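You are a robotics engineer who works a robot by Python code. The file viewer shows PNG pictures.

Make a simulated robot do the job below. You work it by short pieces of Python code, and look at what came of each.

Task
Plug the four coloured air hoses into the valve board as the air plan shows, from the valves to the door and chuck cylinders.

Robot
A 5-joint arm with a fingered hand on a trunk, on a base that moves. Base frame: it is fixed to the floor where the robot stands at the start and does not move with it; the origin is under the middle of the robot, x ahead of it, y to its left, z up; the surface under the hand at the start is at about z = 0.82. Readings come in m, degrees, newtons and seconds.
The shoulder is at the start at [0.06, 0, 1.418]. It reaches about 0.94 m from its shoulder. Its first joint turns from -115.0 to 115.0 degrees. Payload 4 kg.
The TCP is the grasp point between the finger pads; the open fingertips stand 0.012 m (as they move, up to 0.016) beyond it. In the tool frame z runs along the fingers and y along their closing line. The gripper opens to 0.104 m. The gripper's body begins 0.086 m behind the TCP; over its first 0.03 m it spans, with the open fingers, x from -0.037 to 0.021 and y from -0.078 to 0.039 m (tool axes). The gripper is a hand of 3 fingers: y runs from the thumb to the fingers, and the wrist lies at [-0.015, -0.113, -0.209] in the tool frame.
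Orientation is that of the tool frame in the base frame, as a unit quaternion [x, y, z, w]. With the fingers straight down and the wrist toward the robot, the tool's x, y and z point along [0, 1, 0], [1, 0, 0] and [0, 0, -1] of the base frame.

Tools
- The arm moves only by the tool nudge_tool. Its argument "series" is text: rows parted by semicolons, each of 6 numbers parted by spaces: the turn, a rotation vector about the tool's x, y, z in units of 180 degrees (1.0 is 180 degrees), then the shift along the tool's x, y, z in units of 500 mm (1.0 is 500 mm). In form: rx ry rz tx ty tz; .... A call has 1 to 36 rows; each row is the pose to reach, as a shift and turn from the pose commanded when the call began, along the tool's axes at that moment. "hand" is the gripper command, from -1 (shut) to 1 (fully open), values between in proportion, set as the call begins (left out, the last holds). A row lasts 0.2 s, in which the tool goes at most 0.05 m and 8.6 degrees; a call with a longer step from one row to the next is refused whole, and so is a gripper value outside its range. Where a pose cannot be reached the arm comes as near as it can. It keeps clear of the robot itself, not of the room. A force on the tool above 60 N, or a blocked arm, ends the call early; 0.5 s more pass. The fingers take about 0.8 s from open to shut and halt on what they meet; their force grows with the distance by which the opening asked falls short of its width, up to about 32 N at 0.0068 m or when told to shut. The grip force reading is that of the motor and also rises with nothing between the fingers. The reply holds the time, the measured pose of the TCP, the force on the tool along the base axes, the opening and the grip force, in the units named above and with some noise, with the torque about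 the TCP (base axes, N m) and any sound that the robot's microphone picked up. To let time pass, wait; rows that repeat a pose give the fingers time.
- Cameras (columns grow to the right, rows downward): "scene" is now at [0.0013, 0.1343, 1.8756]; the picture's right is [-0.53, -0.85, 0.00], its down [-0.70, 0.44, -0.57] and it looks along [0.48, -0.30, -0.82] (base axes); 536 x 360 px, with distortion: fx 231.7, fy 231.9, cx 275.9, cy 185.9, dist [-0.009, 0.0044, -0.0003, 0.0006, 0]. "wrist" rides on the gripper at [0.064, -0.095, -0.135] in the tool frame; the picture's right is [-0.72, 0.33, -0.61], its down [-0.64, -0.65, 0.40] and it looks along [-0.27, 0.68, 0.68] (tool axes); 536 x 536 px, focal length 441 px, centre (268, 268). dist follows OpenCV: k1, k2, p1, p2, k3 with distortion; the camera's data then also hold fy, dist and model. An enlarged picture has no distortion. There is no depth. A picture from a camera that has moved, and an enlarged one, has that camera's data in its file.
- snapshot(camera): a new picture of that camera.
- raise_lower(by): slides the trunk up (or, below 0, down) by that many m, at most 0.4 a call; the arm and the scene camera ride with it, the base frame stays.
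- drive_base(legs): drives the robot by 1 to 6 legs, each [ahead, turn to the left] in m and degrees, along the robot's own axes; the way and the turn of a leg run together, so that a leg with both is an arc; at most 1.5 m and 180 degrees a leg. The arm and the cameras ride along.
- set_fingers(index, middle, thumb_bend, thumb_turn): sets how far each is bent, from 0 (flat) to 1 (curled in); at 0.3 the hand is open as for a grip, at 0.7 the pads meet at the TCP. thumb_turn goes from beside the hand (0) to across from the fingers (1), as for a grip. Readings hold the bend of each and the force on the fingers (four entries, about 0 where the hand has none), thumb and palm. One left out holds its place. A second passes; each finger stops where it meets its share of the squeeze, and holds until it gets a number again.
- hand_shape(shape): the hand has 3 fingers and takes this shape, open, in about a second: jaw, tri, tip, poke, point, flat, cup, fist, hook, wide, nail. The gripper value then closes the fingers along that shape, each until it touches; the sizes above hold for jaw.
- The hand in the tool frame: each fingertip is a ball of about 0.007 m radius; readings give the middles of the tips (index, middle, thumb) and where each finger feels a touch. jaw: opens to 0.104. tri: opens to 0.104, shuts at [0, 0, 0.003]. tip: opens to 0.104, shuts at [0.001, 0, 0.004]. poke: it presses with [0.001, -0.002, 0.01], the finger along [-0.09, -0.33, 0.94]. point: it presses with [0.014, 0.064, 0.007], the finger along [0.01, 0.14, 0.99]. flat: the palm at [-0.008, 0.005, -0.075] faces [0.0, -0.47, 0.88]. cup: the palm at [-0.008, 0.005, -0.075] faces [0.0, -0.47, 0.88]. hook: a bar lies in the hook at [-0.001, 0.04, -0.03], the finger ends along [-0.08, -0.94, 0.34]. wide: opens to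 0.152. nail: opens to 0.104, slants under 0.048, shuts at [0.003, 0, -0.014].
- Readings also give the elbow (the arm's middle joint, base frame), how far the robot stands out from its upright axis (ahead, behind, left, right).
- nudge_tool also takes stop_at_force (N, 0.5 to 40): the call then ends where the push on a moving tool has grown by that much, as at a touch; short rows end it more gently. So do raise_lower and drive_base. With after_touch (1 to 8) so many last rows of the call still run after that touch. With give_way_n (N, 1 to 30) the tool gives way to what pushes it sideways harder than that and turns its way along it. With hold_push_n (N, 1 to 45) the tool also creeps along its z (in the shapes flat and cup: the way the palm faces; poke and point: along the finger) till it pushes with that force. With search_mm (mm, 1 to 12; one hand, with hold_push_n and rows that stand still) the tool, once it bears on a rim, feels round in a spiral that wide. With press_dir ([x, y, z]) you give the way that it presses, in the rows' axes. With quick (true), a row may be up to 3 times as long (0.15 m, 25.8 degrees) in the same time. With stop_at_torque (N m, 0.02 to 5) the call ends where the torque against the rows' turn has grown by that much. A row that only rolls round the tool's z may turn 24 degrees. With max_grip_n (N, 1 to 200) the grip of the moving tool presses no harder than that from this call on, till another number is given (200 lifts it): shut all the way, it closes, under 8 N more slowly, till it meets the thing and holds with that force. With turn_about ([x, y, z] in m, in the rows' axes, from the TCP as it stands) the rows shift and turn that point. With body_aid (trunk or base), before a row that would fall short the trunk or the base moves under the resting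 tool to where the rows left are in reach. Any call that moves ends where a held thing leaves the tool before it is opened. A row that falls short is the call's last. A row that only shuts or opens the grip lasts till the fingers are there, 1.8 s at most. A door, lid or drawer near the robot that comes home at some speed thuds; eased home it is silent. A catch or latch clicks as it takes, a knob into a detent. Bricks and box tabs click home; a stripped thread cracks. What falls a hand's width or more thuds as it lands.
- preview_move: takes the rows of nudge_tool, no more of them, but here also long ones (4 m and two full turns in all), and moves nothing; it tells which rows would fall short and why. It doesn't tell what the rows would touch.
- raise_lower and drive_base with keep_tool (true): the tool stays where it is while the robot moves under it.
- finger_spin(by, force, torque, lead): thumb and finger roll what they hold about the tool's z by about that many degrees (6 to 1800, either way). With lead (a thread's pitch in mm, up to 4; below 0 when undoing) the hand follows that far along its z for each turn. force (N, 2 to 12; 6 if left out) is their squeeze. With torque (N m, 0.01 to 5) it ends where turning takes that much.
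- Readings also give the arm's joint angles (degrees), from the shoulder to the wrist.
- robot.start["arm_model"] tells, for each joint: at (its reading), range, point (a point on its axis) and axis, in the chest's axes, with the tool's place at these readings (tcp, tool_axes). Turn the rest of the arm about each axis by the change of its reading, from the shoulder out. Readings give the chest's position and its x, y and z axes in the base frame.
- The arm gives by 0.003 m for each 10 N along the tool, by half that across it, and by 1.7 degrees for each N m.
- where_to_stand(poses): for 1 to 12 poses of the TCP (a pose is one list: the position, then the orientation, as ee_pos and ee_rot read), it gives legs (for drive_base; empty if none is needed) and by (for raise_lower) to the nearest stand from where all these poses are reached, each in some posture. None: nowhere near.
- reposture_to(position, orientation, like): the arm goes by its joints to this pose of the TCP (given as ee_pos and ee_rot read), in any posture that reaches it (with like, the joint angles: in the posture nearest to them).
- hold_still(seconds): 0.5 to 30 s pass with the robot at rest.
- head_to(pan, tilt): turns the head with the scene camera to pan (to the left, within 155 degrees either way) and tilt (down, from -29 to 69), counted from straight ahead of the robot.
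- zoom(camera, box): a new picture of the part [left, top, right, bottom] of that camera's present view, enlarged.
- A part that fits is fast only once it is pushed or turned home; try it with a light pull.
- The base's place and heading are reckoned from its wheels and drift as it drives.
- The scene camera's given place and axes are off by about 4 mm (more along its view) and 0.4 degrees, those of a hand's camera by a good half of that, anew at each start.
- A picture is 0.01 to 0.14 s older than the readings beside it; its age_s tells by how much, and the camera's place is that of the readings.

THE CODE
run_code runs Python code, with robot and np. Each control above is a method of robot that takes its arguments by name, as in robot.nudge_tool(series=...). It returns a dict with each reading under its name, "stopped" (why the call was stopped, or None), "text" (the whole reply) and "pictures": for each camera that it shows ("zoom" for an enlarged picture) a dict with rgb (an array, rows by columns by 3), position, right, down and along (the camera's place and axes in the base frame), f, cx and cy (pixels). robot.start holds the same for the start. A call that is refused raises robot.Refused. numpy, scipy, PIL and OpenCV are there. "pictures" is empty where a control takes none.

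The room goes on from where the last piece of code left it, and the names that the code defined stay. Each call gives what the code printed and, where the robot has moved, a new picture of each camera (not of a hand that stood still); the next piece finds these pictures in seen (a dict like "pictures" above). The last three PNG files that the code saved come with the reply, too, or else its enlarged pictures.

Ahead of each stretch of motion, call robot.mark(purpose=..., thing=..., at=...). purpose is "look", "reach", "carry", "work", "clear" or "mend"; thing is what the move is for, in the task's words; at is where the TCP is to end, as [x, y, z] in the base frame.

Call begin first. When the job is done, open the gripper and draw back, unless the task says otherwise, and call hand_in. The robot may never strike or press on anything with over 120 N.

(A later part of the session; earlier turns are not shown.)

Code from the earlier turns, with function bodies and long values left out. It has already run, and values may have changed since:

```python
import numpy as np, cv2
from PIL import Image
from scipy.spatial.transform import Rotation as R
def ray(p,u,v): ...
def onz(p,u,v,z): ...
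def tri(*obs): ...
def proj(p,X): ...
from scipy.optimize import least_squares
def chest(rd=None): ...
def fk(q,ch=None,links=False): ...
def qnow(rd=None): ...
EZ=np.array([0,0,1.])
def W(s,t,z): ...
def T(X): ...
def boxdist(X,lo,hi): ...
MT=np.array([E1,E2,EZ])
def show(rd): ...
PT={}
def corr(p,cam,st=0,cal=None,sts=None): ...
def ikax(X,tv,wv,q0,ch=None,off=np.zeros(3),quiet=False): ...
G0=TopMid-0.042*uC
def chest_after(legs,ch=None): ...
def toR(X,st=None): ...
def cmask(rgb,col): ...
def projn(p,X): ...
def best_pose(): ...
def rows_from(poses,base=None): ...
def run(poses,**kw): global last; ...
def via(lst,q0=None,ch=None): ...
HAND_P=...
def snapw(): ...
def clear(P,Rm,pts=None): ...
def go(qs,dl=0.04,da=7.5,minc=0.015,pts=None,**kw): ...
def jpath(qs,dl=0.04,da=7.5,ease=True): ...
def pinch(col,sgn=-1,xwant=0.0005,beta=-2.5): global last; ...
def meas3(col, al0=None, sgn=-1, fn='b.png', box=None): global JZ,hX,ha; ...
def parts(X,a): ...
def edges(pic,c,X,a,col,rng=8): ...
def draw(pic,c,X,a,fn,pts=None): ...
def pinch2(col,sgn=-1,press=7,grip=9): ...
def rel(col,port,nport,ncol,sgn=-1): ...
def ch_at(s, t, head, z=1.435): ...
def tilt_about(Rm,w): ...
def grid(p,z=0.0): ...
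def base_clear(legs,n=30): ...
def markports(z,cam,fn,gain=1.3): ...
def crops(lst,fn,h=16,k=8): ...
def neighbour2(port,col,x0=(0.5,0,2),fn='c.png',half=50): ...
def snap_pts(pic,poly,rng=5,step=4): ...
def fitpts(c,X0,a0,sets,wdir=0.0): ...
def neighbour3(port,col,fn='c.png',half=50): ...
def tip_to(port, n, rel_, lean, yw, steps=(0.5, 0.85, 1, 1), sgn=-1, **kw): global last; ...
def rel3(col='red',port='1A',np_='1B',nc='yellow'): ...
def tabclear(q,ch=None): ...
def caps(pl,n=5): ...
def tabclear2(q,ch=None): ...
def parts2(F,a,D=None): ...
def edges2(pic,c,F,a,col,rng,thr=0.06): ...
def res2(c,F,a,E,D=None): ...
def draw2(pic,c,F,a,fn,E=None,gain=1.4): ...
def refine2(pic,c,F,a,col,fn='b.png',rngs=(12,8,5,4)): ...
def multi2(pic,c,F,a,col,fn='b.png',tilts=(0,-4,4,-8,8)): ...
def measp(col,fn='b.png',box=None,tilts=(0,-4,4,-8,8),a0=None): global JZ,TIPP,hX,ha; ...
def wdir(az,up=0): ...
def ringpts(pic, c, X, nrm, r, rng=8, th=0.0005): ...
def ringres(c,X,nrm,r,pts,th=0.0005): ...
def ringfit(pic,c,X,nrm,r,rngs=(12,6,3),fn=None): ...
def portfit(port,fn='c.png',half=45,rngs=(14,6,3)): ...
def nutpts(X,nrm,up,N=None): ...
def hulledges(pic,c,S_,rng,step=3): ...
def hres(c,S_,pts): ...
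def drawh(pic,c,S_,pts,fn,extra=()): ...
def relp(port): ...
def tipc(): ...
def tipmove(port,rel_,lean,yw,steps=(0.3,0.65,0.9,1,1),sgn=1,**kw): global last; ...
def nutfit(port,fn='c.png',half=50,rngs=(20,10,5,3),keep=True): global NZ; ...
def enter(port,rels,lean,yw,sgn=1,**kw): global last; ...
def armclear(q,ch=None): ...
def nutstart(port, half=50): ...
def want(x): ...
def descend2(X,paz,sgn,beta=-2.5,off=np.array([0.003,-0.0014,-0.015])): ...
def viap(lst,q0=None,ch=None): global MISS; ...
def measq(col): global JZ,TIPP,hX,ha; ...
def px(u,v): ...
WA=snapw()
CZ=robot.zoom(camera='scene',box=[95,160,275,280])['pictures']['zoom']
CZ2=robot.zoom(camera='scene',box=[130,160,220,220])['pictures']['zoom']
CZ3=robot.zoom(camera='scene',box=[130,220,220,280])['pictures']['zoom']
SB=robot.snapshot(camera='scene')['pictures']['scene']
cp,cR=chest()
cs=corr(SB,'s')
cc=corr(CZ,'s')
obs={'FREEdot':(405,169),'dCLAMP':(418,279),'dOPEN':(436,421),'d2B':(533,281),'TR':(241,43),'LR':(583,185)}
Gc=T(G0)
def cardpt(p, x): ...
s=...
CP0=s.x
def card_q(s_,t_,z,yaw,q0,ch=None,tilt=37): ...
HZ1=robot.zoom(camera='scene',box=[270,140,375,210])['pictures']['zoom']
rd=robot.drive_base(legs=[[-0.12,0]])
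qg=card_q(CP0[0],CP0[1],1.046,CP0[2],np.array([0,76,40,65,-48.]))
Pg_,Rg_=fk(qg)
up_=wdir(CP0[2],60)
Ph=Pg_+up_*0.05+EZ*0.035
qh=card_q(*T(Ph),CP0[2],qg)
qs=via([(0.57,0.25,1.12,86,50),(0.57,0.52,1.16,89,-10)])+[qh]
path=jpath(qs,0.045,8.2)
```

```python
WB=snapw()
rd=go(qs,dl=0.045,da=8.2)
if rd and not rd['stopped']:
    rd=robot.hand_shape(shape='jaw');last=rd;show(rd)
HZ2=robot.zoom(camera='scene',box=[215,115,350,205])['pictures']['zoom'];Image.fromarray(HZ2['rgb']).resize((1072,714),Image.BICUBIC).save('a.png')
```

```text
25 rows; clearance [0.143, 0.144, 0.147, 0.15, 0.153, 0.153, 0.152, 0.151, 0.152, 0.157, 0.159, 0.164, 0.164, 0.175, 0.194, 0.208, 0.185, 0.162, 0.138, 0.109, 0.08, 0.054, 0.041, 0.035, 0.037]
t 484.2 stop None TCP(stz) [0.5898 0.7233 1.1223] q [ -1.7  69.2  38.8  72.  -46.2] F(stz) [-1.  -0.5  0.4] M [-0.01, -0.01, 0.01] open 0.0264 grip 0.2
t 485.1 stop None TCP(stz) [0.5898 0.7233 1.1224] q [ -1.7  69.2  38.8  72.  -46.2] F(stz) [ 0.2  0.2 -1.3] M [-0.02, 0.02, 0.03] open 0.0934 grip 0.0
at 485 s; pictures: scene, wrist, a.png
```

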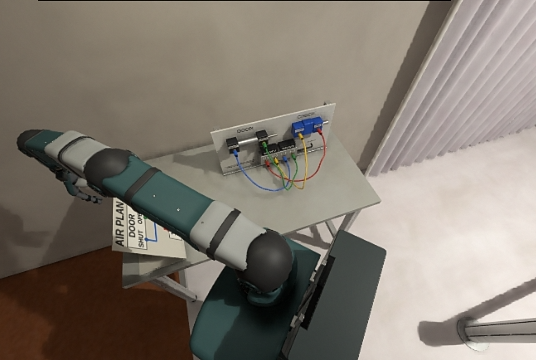

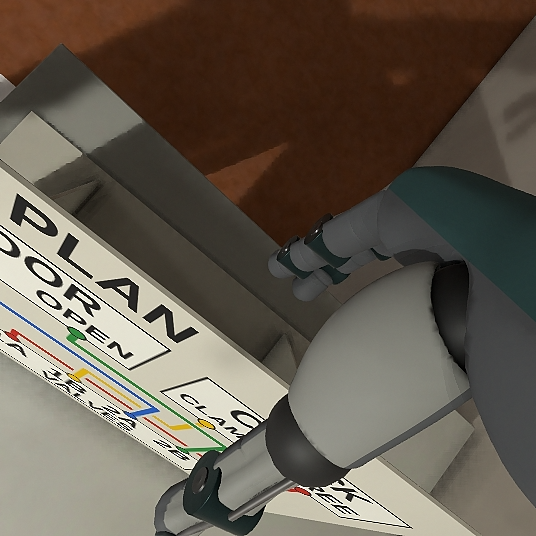

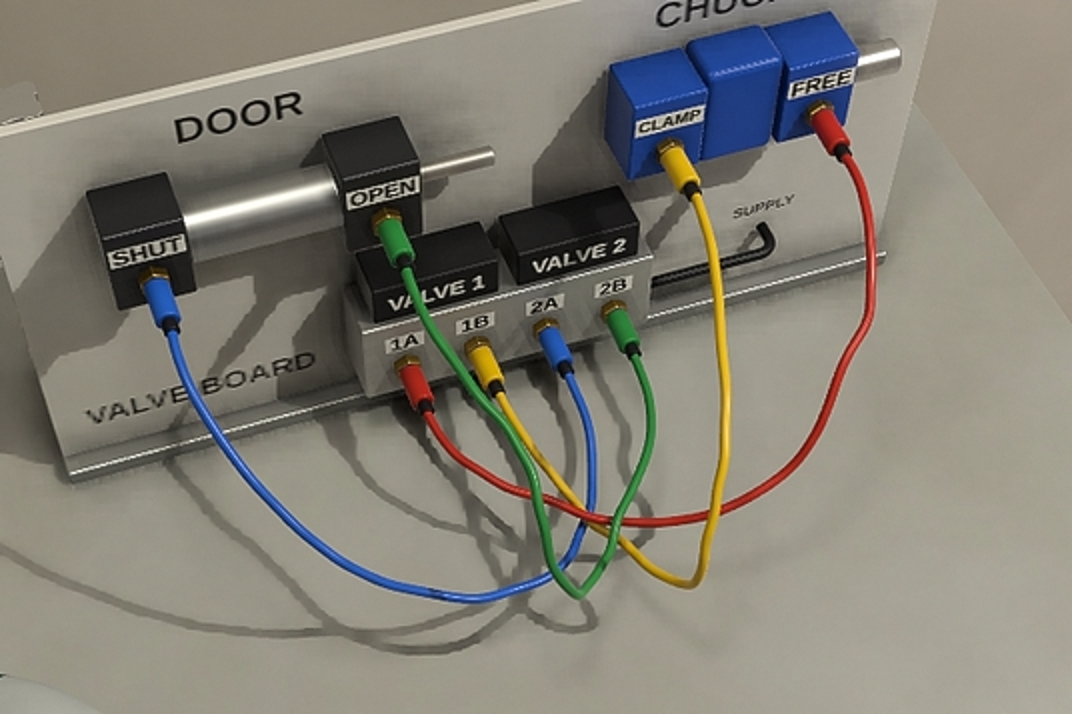

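```python
h1,h2,wb,wa=corr(HZ1,'s'),corr(HZ2,'s'),corr(WB,'w'),corr(WA,'w')
for n_,a_,b_ in [('green',(214,308),(291,298.5)),('yellow',(285,300),(344,292.5))]:
    X,e=tri((h1,*a_),(h2,*b_));print(n_,T(X).round(3),np.round(e,4))
from scipy.spatial import cKDTree
def skel(p,col):
    m=cmask(p['rgb'],col);dt=cv2.distanceTransform(m,cv2.DIST_L2,3);mx=cv2.dilate(dt,np.ones((3,3)));ys,xs=np.nonzero((dt>=mx-0.3)&(dt>0.9));return cKDTree(np.c_[xs,ys]+0.5)
for col,pts in [('blue',[(215,430),(300,537),(400,588),(470,598),(540,580),(585,520),(592,450)]),('red',[(480,478),(560,505),(680,520),(780,480)]),('yellow',[(560,480),(640,558),(688,585),(712,530)]),('green',[(530,470),(556,565),(582,597),(620,520)])]:
    k1,kb=skel(HZ1,col),skel(WB,col)
    for u,v in pts:
        o,d=ray(h2,u/2,v/2);zs_=np.linspace(0.82,1.03,211);Xs=o+np.outer((zs_-o[2])/d[2],d);ub=projn(wb,Xs);db=kb.query(ub)[0];i=db.argmin()
        d1=k1.query(projn(h1,Xs))[0];j=d1.argmin()
        print(col,(u,v),'wrist',T(Xs[i]).round(3),round(db[i],1),'| head',T(Xs[j]).round(3),round(d1[j],1))
WC=snapw();z1=robot.zoom(camera='wrist',box=[0,90,200,290])['pictures']['zoom'];z2=robot.zoom(camera='wrist',box=[180,260,360,440])['pictures']['zoom']
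Image.fromarray(np.clip(np.hstack([z1['rgb'],z2['rgb']]).astype(float)*1.6,0,255).astype(np.uint8)).save('a.png')
```

```text
green [0.538 0.052 0.888] [0.0005 0.0005]
yellow [ 0.521 -0.008  0.896] [0.0006 0.0006]
blue (215, 430) wrist [0.643 0.237 0.995] 0.7 | head [0.614 0.24  1.03 ] 148.3
blue (300, 537) wrist [0.593 0.206 0.944] 0.4 | head [0.532 0.215 1.03 ] 54.8
blue (400, 588) wrist [0.57  0.155 0.9  ] 0.9 | head [0.569 0.155 0.901] 0.1
blue (470, 598) wrist [0.563 0.114 0.879] 0.3 | head [0.558 0.116 0.888] 0.1
blue (540, 580) wrist [0.569 0.067 0.868] 0.7 | head [0.57  0.067 0.866] 0.7
blue (585, 520) wrist [0.599 0.027 0.874] 4.9 | head [0.606 0.024 0.862] 6.0
blue (592, 450) wrist [0.644 0.006 0.881] 0.5 | head [0.656 0.001 0.863] 0.1
red (480, 478) wrist [0.652 0.078 0.872] 8.0 | head [0.552 0.112 1.011] 1.3
red (560, 505) wrist [0.615 0.038 0.873] 1.2 | head [0.538 0.07  0.987] 0.0
red (680, 520) wrist [ 0.574 -0.025  0.883] 0.3 | head [ 0.577 -0.027  0.878] 0.6
red (780, 480) wrist [ 0.564 -0.084  0.911] 1.6 | head [ 0.575 -0.091  0.895] 0.2
yellow (560, 480) wrist [0.633 0.031 0.873] 0.3 | head [0.608 0.042 0.91 ] 3.3
yellow (640, 558) wrist [0.57  0.001 0.859] 0.8 | head [ 0.575 -0.002  0.851] 0.2
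yellow (688, 585) wrist [ 0.529 -0.012  0.881] 0.1 | head [ 0.529 -0.012  0.882] 0.1
yellow (712, 530) wrist [ 0.521 -0.017  0.947] 2.6 | head [ 0.531 -0.023  0.931] 0.7
green (530, 470) wrist [0.578 0.073 0.97 ] 1.5 | head [0.569 0.077 0.983] 0.8
green (556, 565) wrist [0.565 0.059 0.886] 0.3 | head [0.539 0.07  0.927] 0.1
green (582, 597) wrist [0.547 0.048 0.871] 1.9 | head [0.553 0.046 0.861] 1.0
green (620, 520) wrist [0.585 0.01  0.884] 0.2 | head [0.603 0.001 0.857] 0.3
at 485 s; pictures: a.png
```

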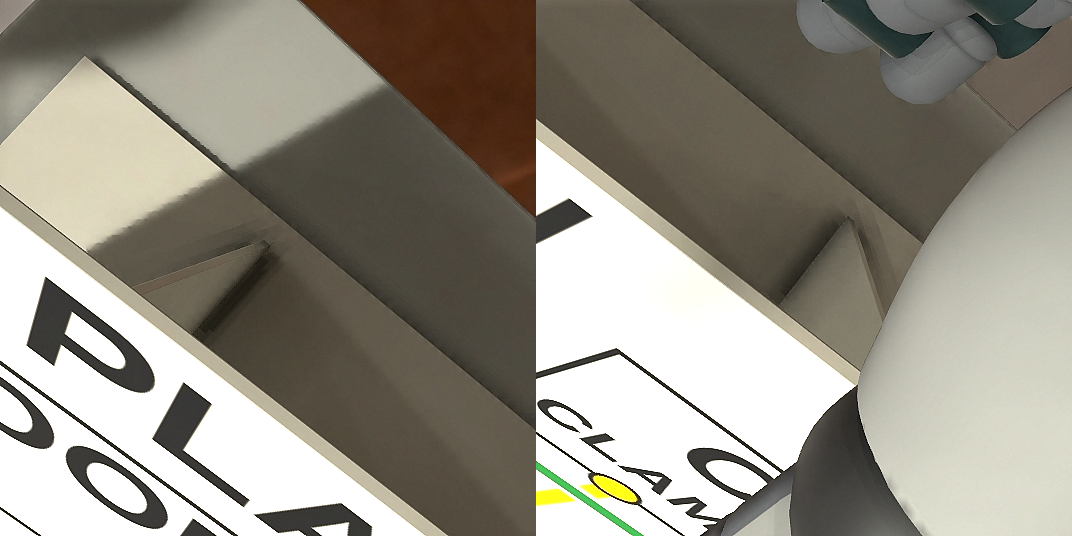

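```python
wc=corr(WC,'w');c1,c2=corr(z1,'w'),corr(z2,'w')
print('pred',proj(wc,cardpt(T(PT['dOPEN']),CP0)),proj(c2,cardpt(T(PT['dCLAMP']),CP0)))
def topres(x):
    a_,b_=cardpt([0.6775,0.0,1.0855],x),cardpt([0.6775,0.2,1.0855],x);r=[]
    for c_,pts in [(c1,[(10,201),(420,523)]),(c2,[(10,139),(310,380)])]:
        pa,pb=proj(c_,a_),proj(c_,b_);n=np.array([pb[1]-pa[1],pa[0]-pb[0]]);n/=np.linalg.norm(n);r+=[(np.array(p)-pa)@n/3 for p in pts]
    return r
s=least_squares(lambda x:np.r_[proj(wc,cardpt(T(PT['dOPEN']),x))-[77,335],(proj(c2,cardpt(T(PT['dCLAMP']),x))-[614-536,488])/3,topres(x)],CP0);CP1=s.x;print(CP1,s.fun.round(1))
def tocard(X,x): v=T(R.from_rotvec([0,0,-np.radians(x[2])]).apply(X-W(x[0],x[1],0)));return v+[Gc[0],Gc[1],0]
print('rib tips',tocard(onz(c1,268,243,0.825),CP1).round(3),tocard(onz(c2,313,218,0.825),CP1).round(3),'foot corner',tocard(onz(c1,86,58,0.824),CP1).round(3))
for c_,tip,pt in [(c1,(268,243),(135,287)),(c2,(313,218),(348,312))]:
    tt=tocard(onz(c_,*tip,0.825),CP1)[1];o,d=ray(c_,*pt);ks=np.linspace(0.1,0.6,2000);Xs=np.array([tocard(o+d/np.linalg.norm(d)*k,CP1) for k in ks]);print('rib edge point',Xs[np.argmin(abs(Xs[:,1]-tt))].round(3))
```

```text
pred [ 74.881  334.2508] [ 72.2077 493.3952]
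[ 0.5948  0.6998 91.8249] [-0.1 -1.   0.3  0.8  0.1 -0.6 -0.3  0.6]
rib tips [0.708 0.232 0.825] [ 0.71  -0.018  0.825] foot corner [0.717 0.315 0.824]
rib edge point [0.673 0.232 0.952]
rib edge point [ 0.691 -0.018  0.897]
at 485 s; pictures: none, as the robot has not moved
```

```python
Gw=cardpt([Gc[0],Gc[1],1.047],CP1);nrm=wdir(CP1[2],-30);up_=wdir(CP1[2],60)
# middle of the plate's thickness, from the fitted face
face=cardpt(T(PT['dOPEN']),CP1);Gw=Gw+nrm*((face-Gw)@nrm+0.0015);print(T(Gw))
qs=[qnow()]+[card_q(*T(Gw+up_*k),CP1[2],qnow()) for k in (0.062,0.03,0.0)];print(np.round(qs))
ps=[fk(q) for q in jpath(qs,0.018,6)];ps=ps[:1]+ps;print(len(ps),robot.preview_move(series=rows_from(ps))['text'][:60])
rd=run(ps,hand=-0.15);print(rd['finger forces'],rd['fingertips'])
P,Rm=best_pose();print([round(float((P+Rm@np.array(t)-Gw)@nrm),4) for t in rd['fingertips']],MT@(P-Gw))
```

```text
[0.5948 0.6988 1.0476]
[[ -2.  69.  39.  72. -46.]
 [ -2.  74.  33.  73. -47.]
 [ -1.  72.  41.  67. -48.]
 [ -0.  72.  46.  62. -48.]]
7 every row is in reach
fingertips at the last pose, as now be
t 487.3 stop None TCP(stz) [0.5961 0.6985 1.0463] q [  0.   72.5  45.   62.6 -48.9] F(stz) [-0.3  0.6 -0.1] M [0.03, -0.03, -0.01] open 0.044 grip 0.0
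[0.0, 0.1, 0.1, 0.0, 0.0, 0.0] [[0.0053, 0.0287, 0.0035], [-0.0118, 0.0294, 0.0039], [-0.0006, -0.0296, 0.003]]
[0.0274, 0.0282, -0.0304] [ 0.002  -0.0006  0.    ]
at 487 s; pictures: scene, wrist
```

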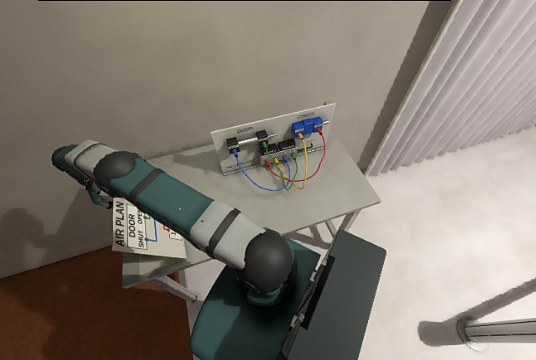

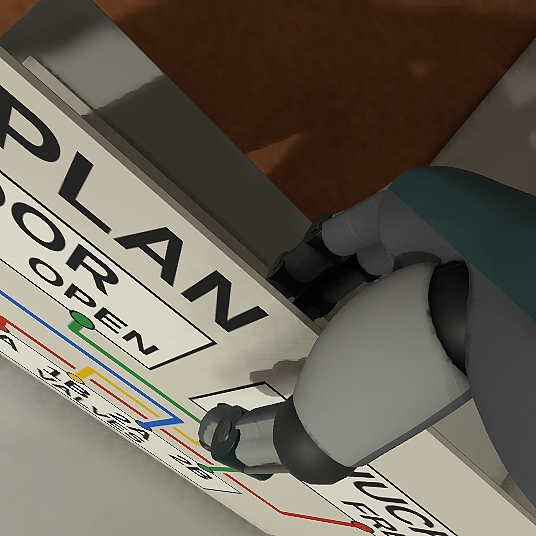

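```python
P,Rm=best_pose()
rd=run([(P,Rm)]*4,hand=-1,max_grip_n=30);print(rd['finger forces'],rd['fingertips'])
robot.mark(purpose='carry',thing='air plan stand back to its place',at=W(0.622,0.106,1.047).tolist())
P,Rm=best_pose()
rd=run([(P+k*EZ,Rm) for k in (0.006,0.016,0.026,0.032,0.032)]);print(rd['finger forces'],rd['text'][-150:])
KZ=robot.zoom(camera='wrist',box=[30,270,270,510])['pictures']['zoom']
```

```text
t 489.7 stop None TCP(stz) [0.5962 0.6984 1.046 ] q [  0.   72.5  45.2  62.3 -48.9] F(stz) [-0.8  0.3 -0.6] M [0.07, -0.03, 0.02] open 0.0001 grip 29.7
[18.0, 10.1, 0.1, 0.1, 27.3, 0.0] [[0.0061, 0.0055, 0.0041], [-0.0084, 0.0061, 0.0041], [0.0008, -0.0071, 0.0028]]
t 491.0 stop None TCP(stz) [0.5965 0.6989 1.0789] q [  0.   69.1  46.3  64.7 -48.9] F(stz) [ 0.7 -0.7 -2.7] M [0.13, 0.0, 0.01] open 0.0001 grip 29.8
[18.4, 10.2, 0.0, 0.0, 27.2, 0.0] ion: [0.1189, 0.2203, 1.3476]
chest axes: [[0.8295, 0.5585, -0.0004], [-0.5585, 0.8295, -0.0001], [0.0003, 0.0003, 1.0]]
head pan, tilt: [-61.9, 56.0]
at 491 s; pictures: scene, wrist, 1222_zoom.png
```

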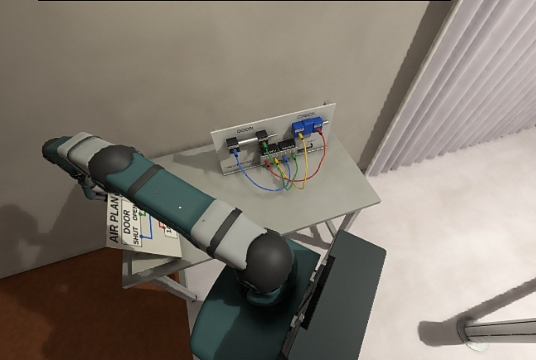

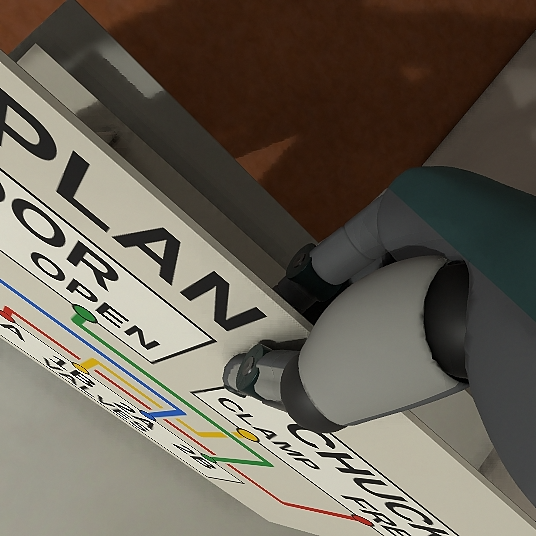

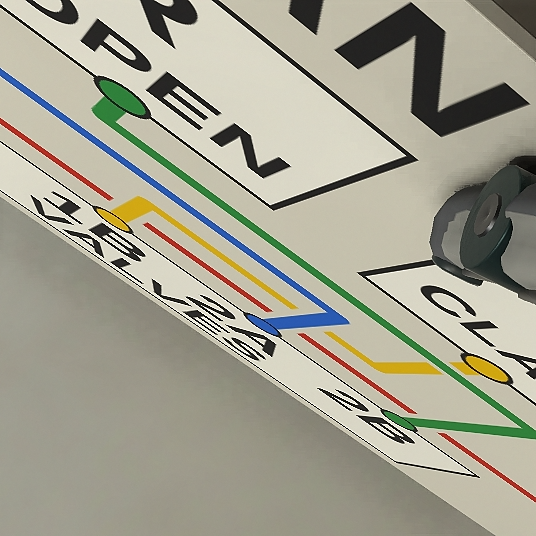

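```python
CM={k:T(PT[k]) for k in ['dOPEN','dCLAMP','d2B','FREEdot']};CM['footL']=np.array([0.717,0.315,0.824])
Gm=np.array([Gc[0],Gc[1],1.047]);Gm=tocard(Gw,CP1)
def hang(obs,yaw):
    # obs: list of (name, picture, u, v); returns the card's frame in the tool frame
    P,Rm=best_pose();M0=R.from_rotvec([0,0,np.radians(yaw)]).as_matrix()@MT.T
    def un(x): return R.from_rotvec(x[:3]).as_matrix()@M0,P+x[3:]
    def f(x):
        M,X=un(x);return np.r_[np.concatenate([(proj(corr(p,'w'),X+M@(CM[n]-Gm))-[u,v])*441/p['f'] for n,p,u,v in obs]),x[3:]/0.002]
    s=least_squares(f,np.zeros(6));M,X=un(s.x);print('turn (s,t,z) deg',np.degrees(MT@s.x[:3]).round(1),'shift',(MT@s.x[3:]).round(4),s.fun.round(1));return Rm.T@M,Rm.T@(X-P)
w_=snapw()
HM,HX=hang([('dOPEN',KZ,125,96),('dCLAMP',KZ,486,368),('d2B',KZ,398,419),('FREEdot',w_,360,521),('footL',w_,36,43)],CP1[2])
CORN=np.array([[0.528,-0.105,0.821],[0.528,0.316,0.821],[0.718,0.316,0.821],[0.718,-0.105,0.821],[0.678,-0.105,1.086],[0.678,0.316,1.086]])
def corners(P,Rm): return (P+(Rm@(HX[:,None]+HM@(CORN-Gm).T)).T)@MT.T
print(corners(*best_pose()).round(3))
```

```text
turn (s,t,z) deg [ 2.2  0.6 -0.2] shift [-0.002   0.0002  0.0002] [-0.3  0.5  0.1  0.2 -0.2  1.   0.  -1.2  0.6 -0.4 -1.   0.3  0.1]
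[[0.807 0.586 0.848]
 [0.387 0.574 0.852]
 [0.381 0.764 0.859]
 [0.802 0.775 0.855]
 [0.806 0.725 1.119]
 [0.385 0.713 1.122]]
at 491 s; pictures: none, as the robot has not moved
```

```python
HOS=np.array([[0.70,0.246,1.02],[0.643,0.237,0.995],[0.593,0.206,0.944],[0.57,0.155,0.9],[0.56,0.114,0.88],[0.569,0.067,0.868],[0.54,0.05,0.885],[0.57,0.075,0.97],[0.521,-0.01,0.9],[0.521,-0.017,0.947],[0.565,-0.085,0.91],[0.6,-0.15,0.96]])
def cardclear(q):
    P,Rm=fk(q);M=Rm@HM;X=P+Rm@HX
    obst=np.vstack([HOS,[[0.775,0.322,0.83],[0.79,0.322,1.1],[0.745,0.27,1.05]]])@MT
    L=(obst-X)@M+Gm;return float(boxdist(L,[0.528,-0.105,0.821],[0.718,0.316,1.086]).min())
q=qnow();qs=[q]
for s_,t_,z,yaw in [(0.53,0.63,1.08,72),(0.465,0.53,1.08,46),(0.42,0.39,1.076,19),(0.41,0.24,1.068,3),(0.415,0.13,1.06,0.6),(0.43,0.107,1.057,0.6)]:
    q=card_q(s_,t_,z,yaw,q,tilt=38);qs.append(q)
path=jpath(qs,0.03,5.5);print(len(path),np.round([cardclear(q) for q in path],3),np.round([corners(*fk(q))[:,2].min() for q in path],3),np.round([corners(*fk(q))[:,0].min() for q in path],2))
if min(cardclear(q) for q in path)>0.02:
    rd=go(qs,dl=0.03,da=5.5,minc=0.0);print(rd['finger forces'])
KZ=robot.zoom(camera='wrist',box=[30,270,270,510])['pictures']['zoom']
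```

```text
25 [0.236 0.203 0.176 0.16  0.155 0.154 0.132 0.122 0.114 0.112 0.104 0.087
 0.066 0.045 0.047 0.043 0.045 0.052 0.048 0.054 0.046 0.047 0.044 0.034
 0.026] [0.846 0.846 0.846 0.847 0.847 0.848 0.848 0.848 0.848 0.848 0.848 0.847
 0.847 0.846 0.843 0.841 0.839 0.837 0.836 0.836 0.834 0.832 0.829 0.825
 0.824] [0.37 0.34 0.32 0.29 0.27 0.26 0.24 0.24 0.23 0.22 0.22 0.22 0.22 0.23
 0.24 0.26 0.26 0.27 0.28 0.28 0.28 0.29 0.29 0.3  0.31]
25 rows; clearance [0.0, 0.006, 0.0, 0.015, 0.03, 0.047, 0.064, 0.084, 0.106, 0.13, 0.156, 0.183, 0.21, 0.236, 0.245, 0.243, 0.241, 0.24, 0.239, 0.239, 0.238, 0.236, 0.233, 0.229, 0.228]
t 497.0 stop None TCP(stz) [0.426  0.1072 1.0539] q [ 72.   34.8 123.5  22.9 -29. ] F(stz) [ 0.5 -0.1 -1.8] M [-0.03, -0.08, -0.01] open 0.0001 grip 30.0
[20.8, 9.4, 0.0, 0.1, 28.9, 0.1]
at 497 s; pictures: scene, wrist, 1232_zoom.png
```

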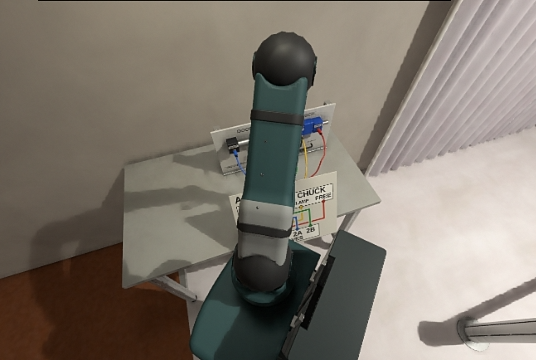

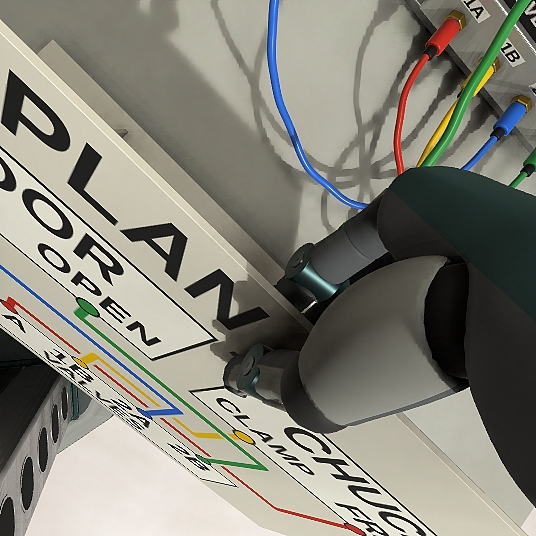

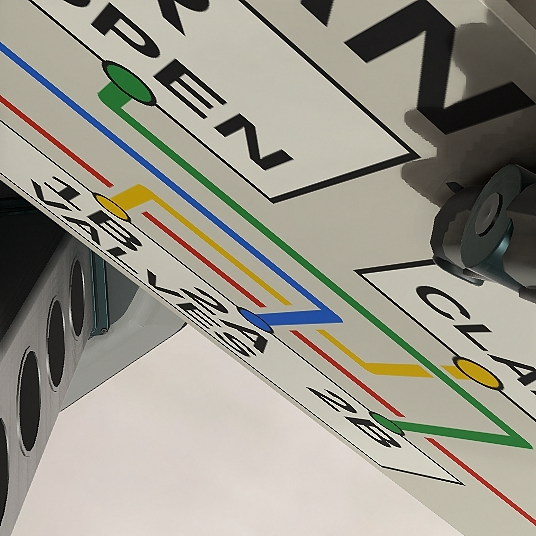

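```python
w_=snapw()
HM,HX=hang([('dOPEN',KZ,130,83),('dCLAMP',KZ,478,375),('d2B',KZ,386,423),('FREEdot',w_,352,529),('footL',w_,52,41)],0.6)
print(corners(*best_pose()).round(3))
markports(HZ2,'s','a.png')
print('old place in this reckoning',T(toR(W(*Gm))),T(toR(W(0.528,-0.105,0.82))),T(toR(W(0.528,0.316,0.82))))
```

```text
turn (s,t,z) deg [ 0.6 -1.4 -3.5] shift [ 0.0001  0.0018 -0.0006] [ 0.   0.9 -0.4 -0.7 -0.3  1.1  0.5 -0.5  0.5 -0.6  0.2  0.9 -0.3]
[[ 0.294 -0.093  0.822]
 [ 0.315  0.328  0.827]
 [ 0.505  0.318  0.832]
 [ 0.484 -0.102  0.827]
 [ 0.437 -0.103  1.091]
 [ 0.459  0.317  1.096]]
(357, 536, 3) {'1A': (np.float64(204.9), np.float64(186.3)), '1B': (np.float64(239.7), np.float64(176.9)), '2A': (np.float64(274.1), np.float64(167.6)), '2B': (np.float64(307.9), np.float64(158.4)), 'SHUT': (np.float64(77.7), np.float64(143.5)), 'OPEN': (np.float64(194.3), np.float64(114.1)), 'CLAMP': (np.float64(335.6), np.float64(78.1)), 'FREE': (np.float64(410.8), np.float64(58.9))}
old place in this reckoning [0.6528 0.1095 1.0476] [ 0.525  -0.1016  0.82  ] [0.5242 0.3194 0.82  ]
at 497 s; pictures: a.png
```

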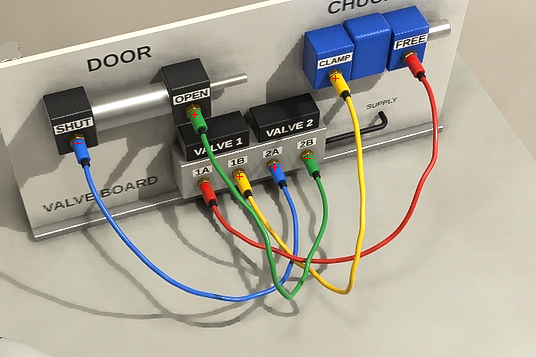

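```python
def cardline(pts,step=0.012,**kw):
    global last
    P,Rm=best_pose();q0=ikax(P,[0,1,0],Rm[:,1],qnow());qs=[q0]
    for s_,t_,z,yaw,tilt in pts: qs.append(card_q(s_,t_,z,yaw,qs[-1],tilt=tilt))
    rd=robot.nudge_tool(series=rows_from([fk(q) for q in jpath(qs,step,3)],fk(q0)),**kw);last=rd;show(rd);print(rd['finger forces']);return rd
rd=cardline([(0.48,0.109,1.057,0.6,38),(0.565,0.109,1.057,0.6,38)],step=0.015,stop_at_force=3)
```

```text
t 503.0 stop None TCP(stz) [0.5648 0.109  1.0562] q [ 64.4  46.7  96.7  37.8 -21.2] F(stz) [ 0.1  0.8 -2.7] M [-0.03, -0.06, -0.02] open 0.0001 grip 30.1
[19.8, 9.0, 0.1, 0.0, 27.6, 0.1]
at 503 s; pictures: scene, wrist
```

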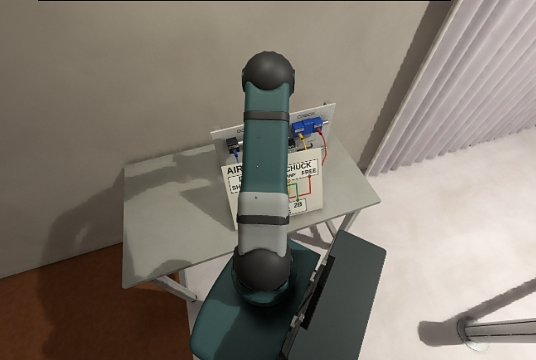

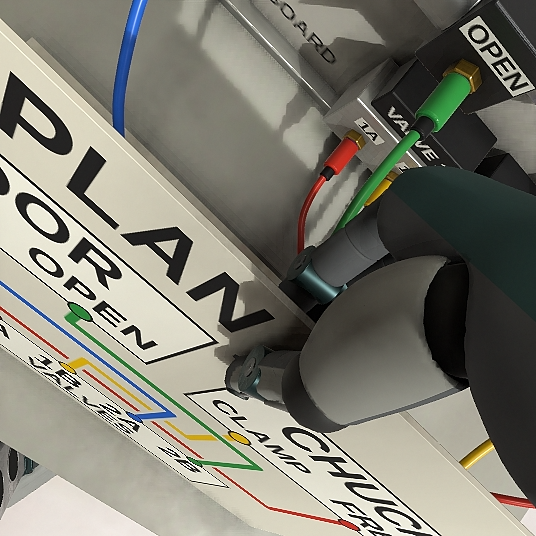

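```python
rd=cardline([(0.618,0.109,1.056,0.6,38)],step=0.01,stop_at_force=3)
KZ=robot.zoom(camera='wrist',box=[30,270,270,510])['pictures']['zoom']
```

```text
t 505.6 stop None TCP(stz) [0.6174 0.1087 1.055 ] q [ 62.6  52.8  83.9  44.4 -19.3] F(stz) [-1.   0.3 -3.1] M [-0.05, -0.02, -0.1] open 0.0001 grip 29.9
[22.0, 7.4, 0.0, 0.0, 28.2, 0.0]
at 506 s; pictures: scene, wrist, 1242_zoom.png
```

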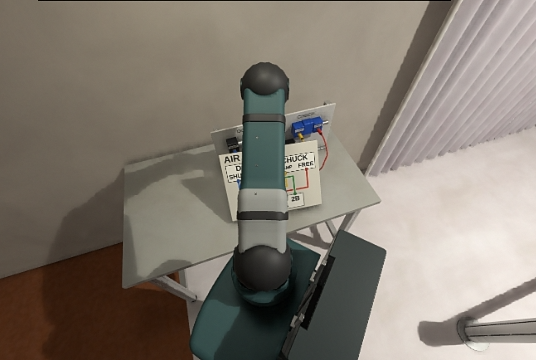

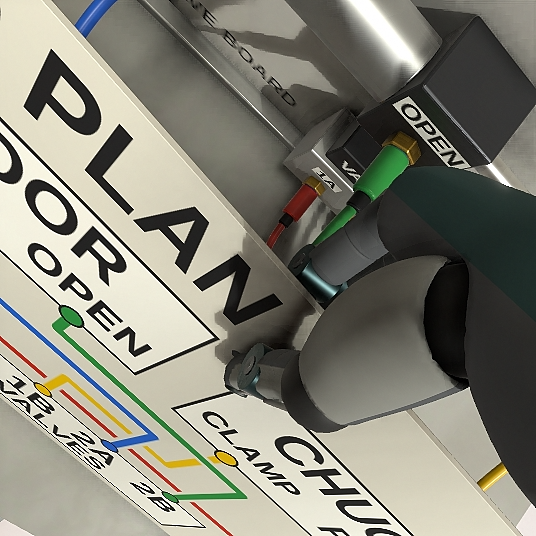

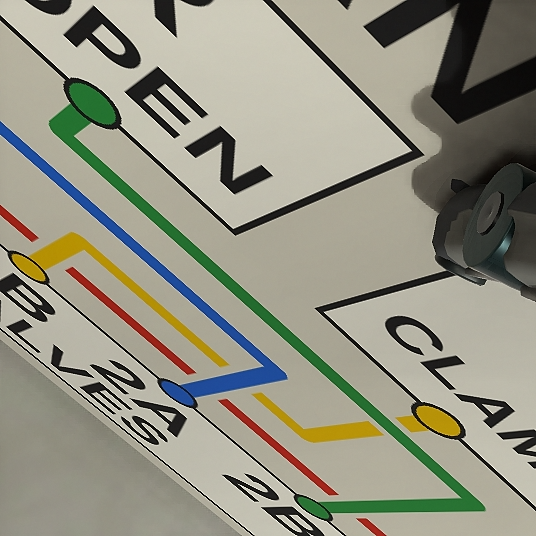

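```python
pl0=cardpt(CM['dOPEN'],CP0);nr0=wdir(CP0[2],-30)
for n_,uv in [('d1B',(278,207.5)),('d2A',(272,173))]:
    o,d=ray(cc,*uv);CM[n_]=tocard(o+d*((pl0-o)@nr0)/(d@nr0),CP0)
HM,HX=hang([('dOPEN',KZ,92,103),('dCLAMP',KZ,438,421),('d2B',KZ,313,507),('d1B',KZ,29,268),('d2A',KZ,176,393)],0.0)
C_=corners(*best_pose());print(C_.round(3),'foot centre',C_[:4].mean(0).round(4),'old',T(toR(W(*CORN[:4].mean(0)))).round(4))
SZ=robot.zoom(camera='scene',box=[205,110,355,230])['pictures']['zoom'];im=SZ['rgb'].copy()
for p in C_: u,v=proj(corr(SZ,'s'),W(*p));cv2.drawMarker(im,(int(u),int(v)),(255,0,0),cv2.MARKER_CROSS,7,1)
Image.fromarray(im).resize((im.shape[1]*2,im.shape[0]*2),Image.BICUBIC).save('a.png')
```

```text
turn (s,t,z) deg [ 1.4  7.8 -6.4] shift [0.0009 0.0016 0.0005] [ 0.1  0.3  0.  -0.1 -0.3  0.1  0.2  0.1  0.  -0.3  0.6  0.7  0.3]
[[ 0.439 -0.078  0.847]
 [ 0.486  0.341  0.854]
 [ 0.673  0.32   0.827]
 [ 0.626 -0.098  0.821]
 [ 0.622 -0.102  1.089]
 [ 0.669  0.316  1.095]] foot centre [0.556  0.1212 0.8372] old [0.6196 0.1091 0.821 ]
at 506 s; pictures: a.png
```

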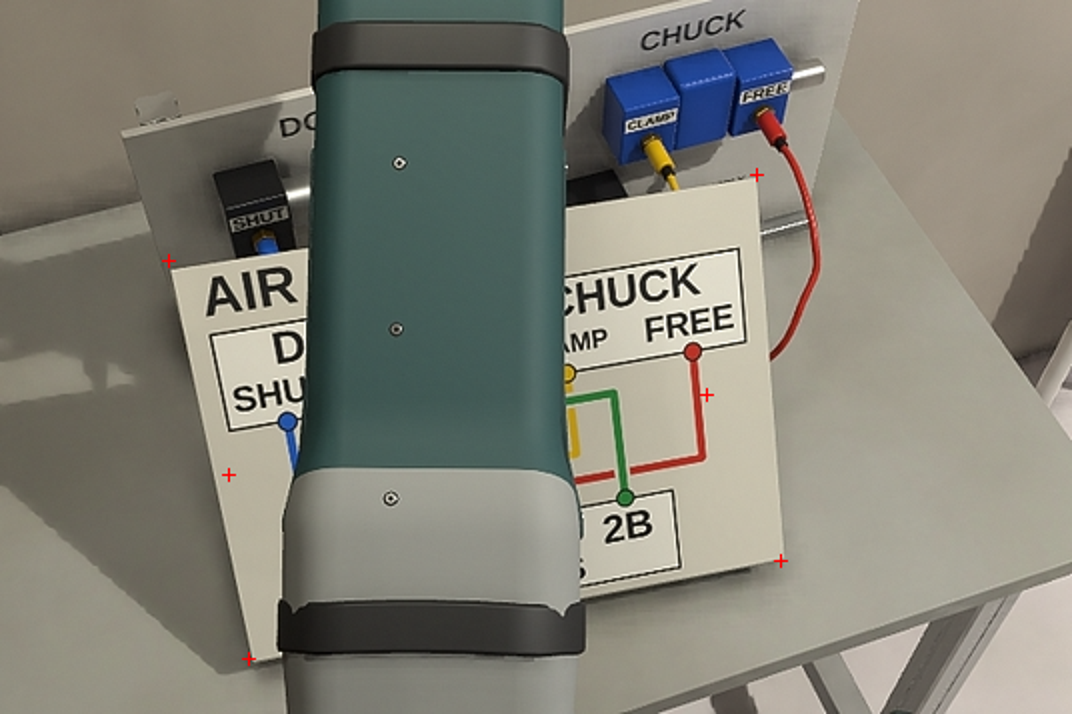

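```python
rd=cardline([(0.635,0.104,1.060,0.6,37),(0.654,0.100,1.060,0.6,36)],step=0.008,stop_at_force=3)
KZ=robot.zoom(camera='wrist',box=[10,290,256,536])['pictures']['zoom']
SZ=robot.zoom(camera='scene',box=[205,110,355,230])['pictures']['zoom'];Image.fromarray(SZ['rgb']).resize((1072,714),Image.BICUBIC).save('a.png');Image.fromarray(KZ['rgb']).save('b.png')
```

```text
t 507.6 stop None TCP(stz) [0.653  0.0983 1.061 ] q [ 62.2  56.3  75.5  47.5 -20.1] F(stz) [-1.4 -0.2 -3.1] M [-0.02, 0.09, -0.04] open 0.0001 grip 30.4
[20.9, 8.2, 0.0, 0.1, 28.5, 0.0]
at 508 s; pictures: scene, wrist, a.png, b.png
```

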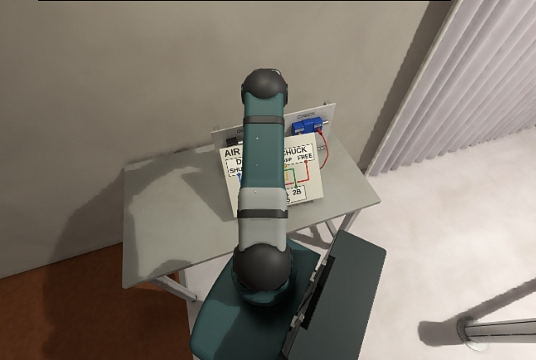

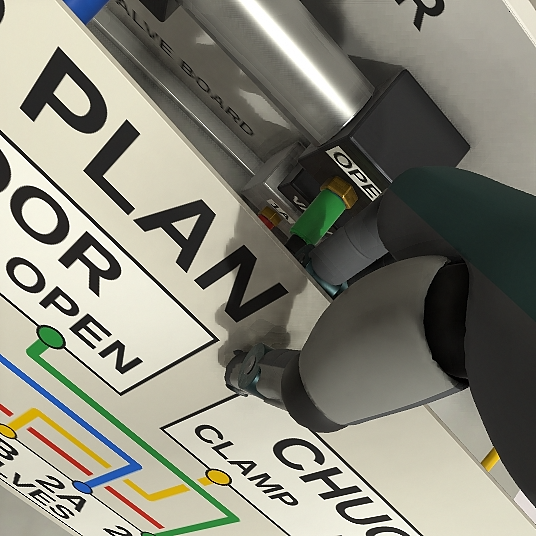

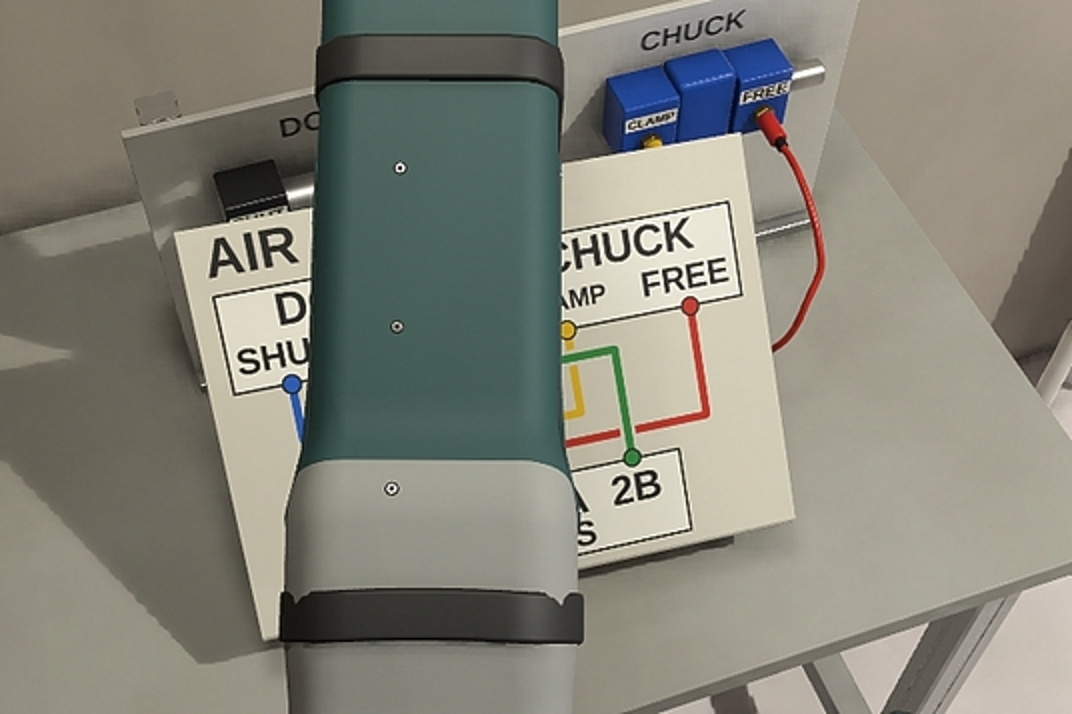

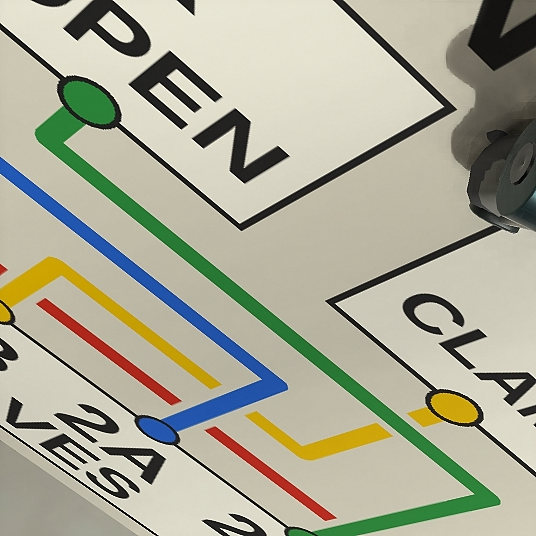

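```python
w_=snapw()
HM,HX=hang([('dOPEN',KZ,89,102),('dCLAMP',KZ,454,408),('d2A',KZ,157,430),('d1B',w_,7,431)],0.0)
C_=corners(*best_pose());print(C_.round(3),'foot centre',C_[:4].mean(0).round(4))
rd=robot.hold_still(seconds=1.0);last=rd;print([l for l in rd['text'].split('\n') if 'force' in l or 'moment' in l])
```

```text
turn (s,t,z) deg [ 1.9 15.6 -3.9] shift [0.0012 0.0017 0.0002] [ 0.3  0.  -0.2  0.3 -0.  -0.7 -0.   0.5  0.7  0.7  0.1]
[[ 0.456 -0.092  0.873]
 [ 0.485  0.328  0.883]
 [ 0.668  0.316  0.831]
 [ 0.638 -0.104  0.822]
 [ 0.671 -0.112  1.087]
 [ 0.701  0.307  1.097]] foot centre [0.5618 0.112  0.8521]
['ft_force: [-1.4, 0.7, -2.3]', 'mean force: [-1.47, 0.29, -2.67]', 'moment: [0.01, 0.02, -0.01]', 'grasp_force: 30.1', 'finger forces: [20.9, 8.3, 0.1, 0.1, 28.4, 0.1]']
at 509 s; pictures: scene, wrist
```

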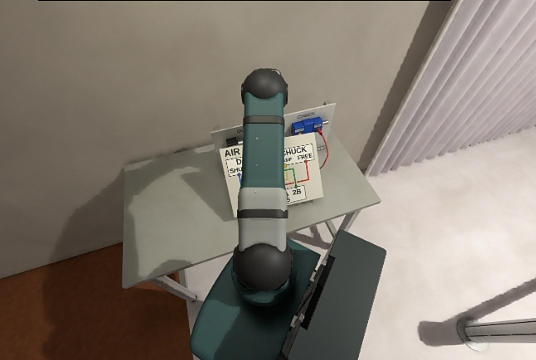

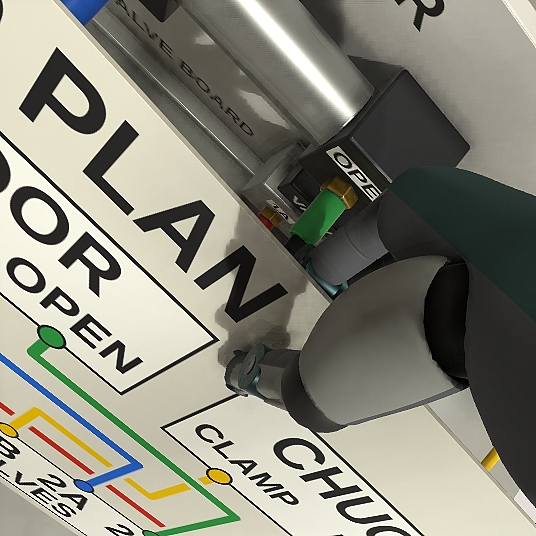

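```python
rd=cardline([(0.650,0.100,1.065,0.6,38),(0.647,0.100,1.069,0.6,39)],step=0.004)
KZ=robot.zoom(camera='wrist',box=[0,280,256,536])['pictures']['zoom'];Image.fromarray(KZ['rgb']).save('b.png')
```

```text
t 510.1 stop None TCP(stz) [0.6476 0.0998 1.067 ] q [ 62.4  56.5  74.1  51.  -19. ] F(stz) [-1.9 -0.4 -3.3] M [-0.02, -0.09, -0.02] open 0.0001 grip 29.8
[20.4, 8.6, 0.0, 0.1, 27.7, 0.0]
at 510 s; pictures: scene, wrist, b.png
```

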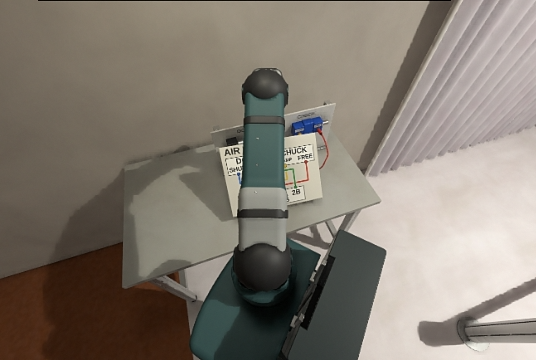

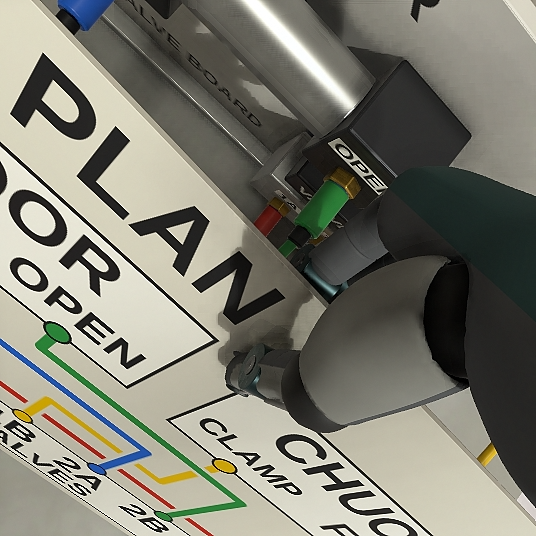

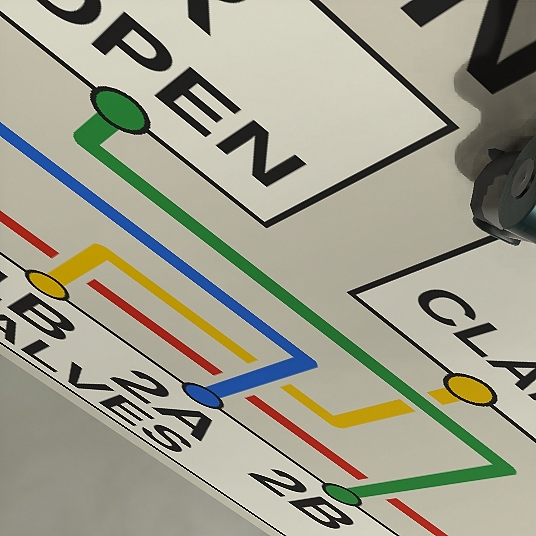

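```python
HM,HX=hang([('dOPEN',KZ,120,110),('dCLAMP',KZ,470,389),('d2A',KZ,202,394),('d1B',KZ,47,285),('d2B',KZ,342,494)],0.0)
C_=corners(*best_pose());print(C_.round(3),'foot centre',C_[:4].mean(0).round(4))
z1=robot.zoom(camera='wrist',box=[230,150,380,300])['pictures']['zoom'];z2=robot.zoom(camera='scene',box=[285,115,345,195])['pictures']['zoom']
Image.fromarray(np.clip(z1['rgb'].astype(float)*1.5,0,255).astype(np.uint8)).save('a.png');Image.fromarray(z2['rgb']).save('b.png')
```

```text
turn (s,t,z) deg [ 3.2 13.7 -3.5] shift [0.0014 0.0016 0.0003] [ 0.   0.2  0.1  0.1 -0.2  0.2  0.5  0.1 -0.4 -0.3  0.8  0.7  0.2]
[[ 0.457 -0.088  0.868]
 [ 0.486  0.331  0.888]
 [ 0.67   0.321  0.843]
 [ 0.642 -0.099  0.822]
 [ 0.665 -0.113  1.089]
 [ 0.694  0.306  1.109]] foot centre [0.5638 0.1162 0.8553]
at 510 s; pictures: a.png, b.png
```

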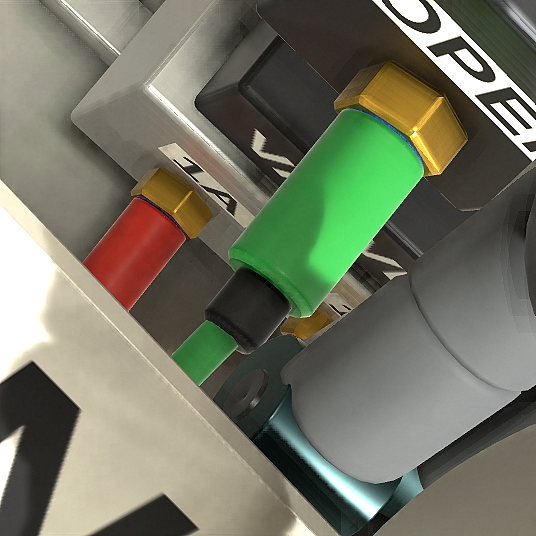

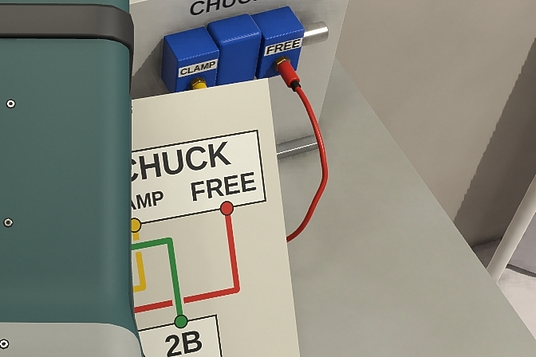

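```python
E_=C_[2:4].mean(0);print(E_)
pts=[]
for ang,dt_ in [(-2.5,0.008),(-7,0.012),(-11.5,0.013),(-15.2,0.013)]:
    pts.append((E_[0]+0.2347*np.sin(np.radians(ang)),0.0998+dt_,0.8215+0.2347*np.cos(np.radians(ang))-0.002,-1.5,37))
print(np.round(pts,4))
rd=cardline(pts,step=0.006,stop_at_force=8)
KZ=robot.zoom(camera='wrist',box=[30,270,270,510])['pictures']['zoom'];Image.fromarray(KZ['rgb']).save('b.png')
SZ=robot.zoom(camera='scene',box=[205,110,355,230])['pictures']['zoom'];Image.fromarray(SZ['rgb']).resize((1072,714),Image.BICUBIC).save('a.png')
```

```text
[0.656  0.1111 0.8326]
[[ 0.6457  0.1078  1.054  -1.5    37.    ]
 [ 0.6274  0.1118  1.0525 -1.5    37.    ]
 [ 0.6092  0.1128  1.0495 -1.5    37.    ]
 [ 0.5944  0.1128  1.046  -1.5    37.    ]]
t 513.5 stop None TCP(stz) [0.5935 0.1128 1.047 ] q [ 63.   50.4  90.8  39.2 -18.3] F(stz) [ 0.2 -0.4  0.7] M [-0.07, -0.08, -0.04] open 0.0001 grip 30.0
[21.5, 8.7, 0.0, 0.1, 29.7, 0.0]
at 514 s; pictures: scene, wrist, b.png, a.png
```

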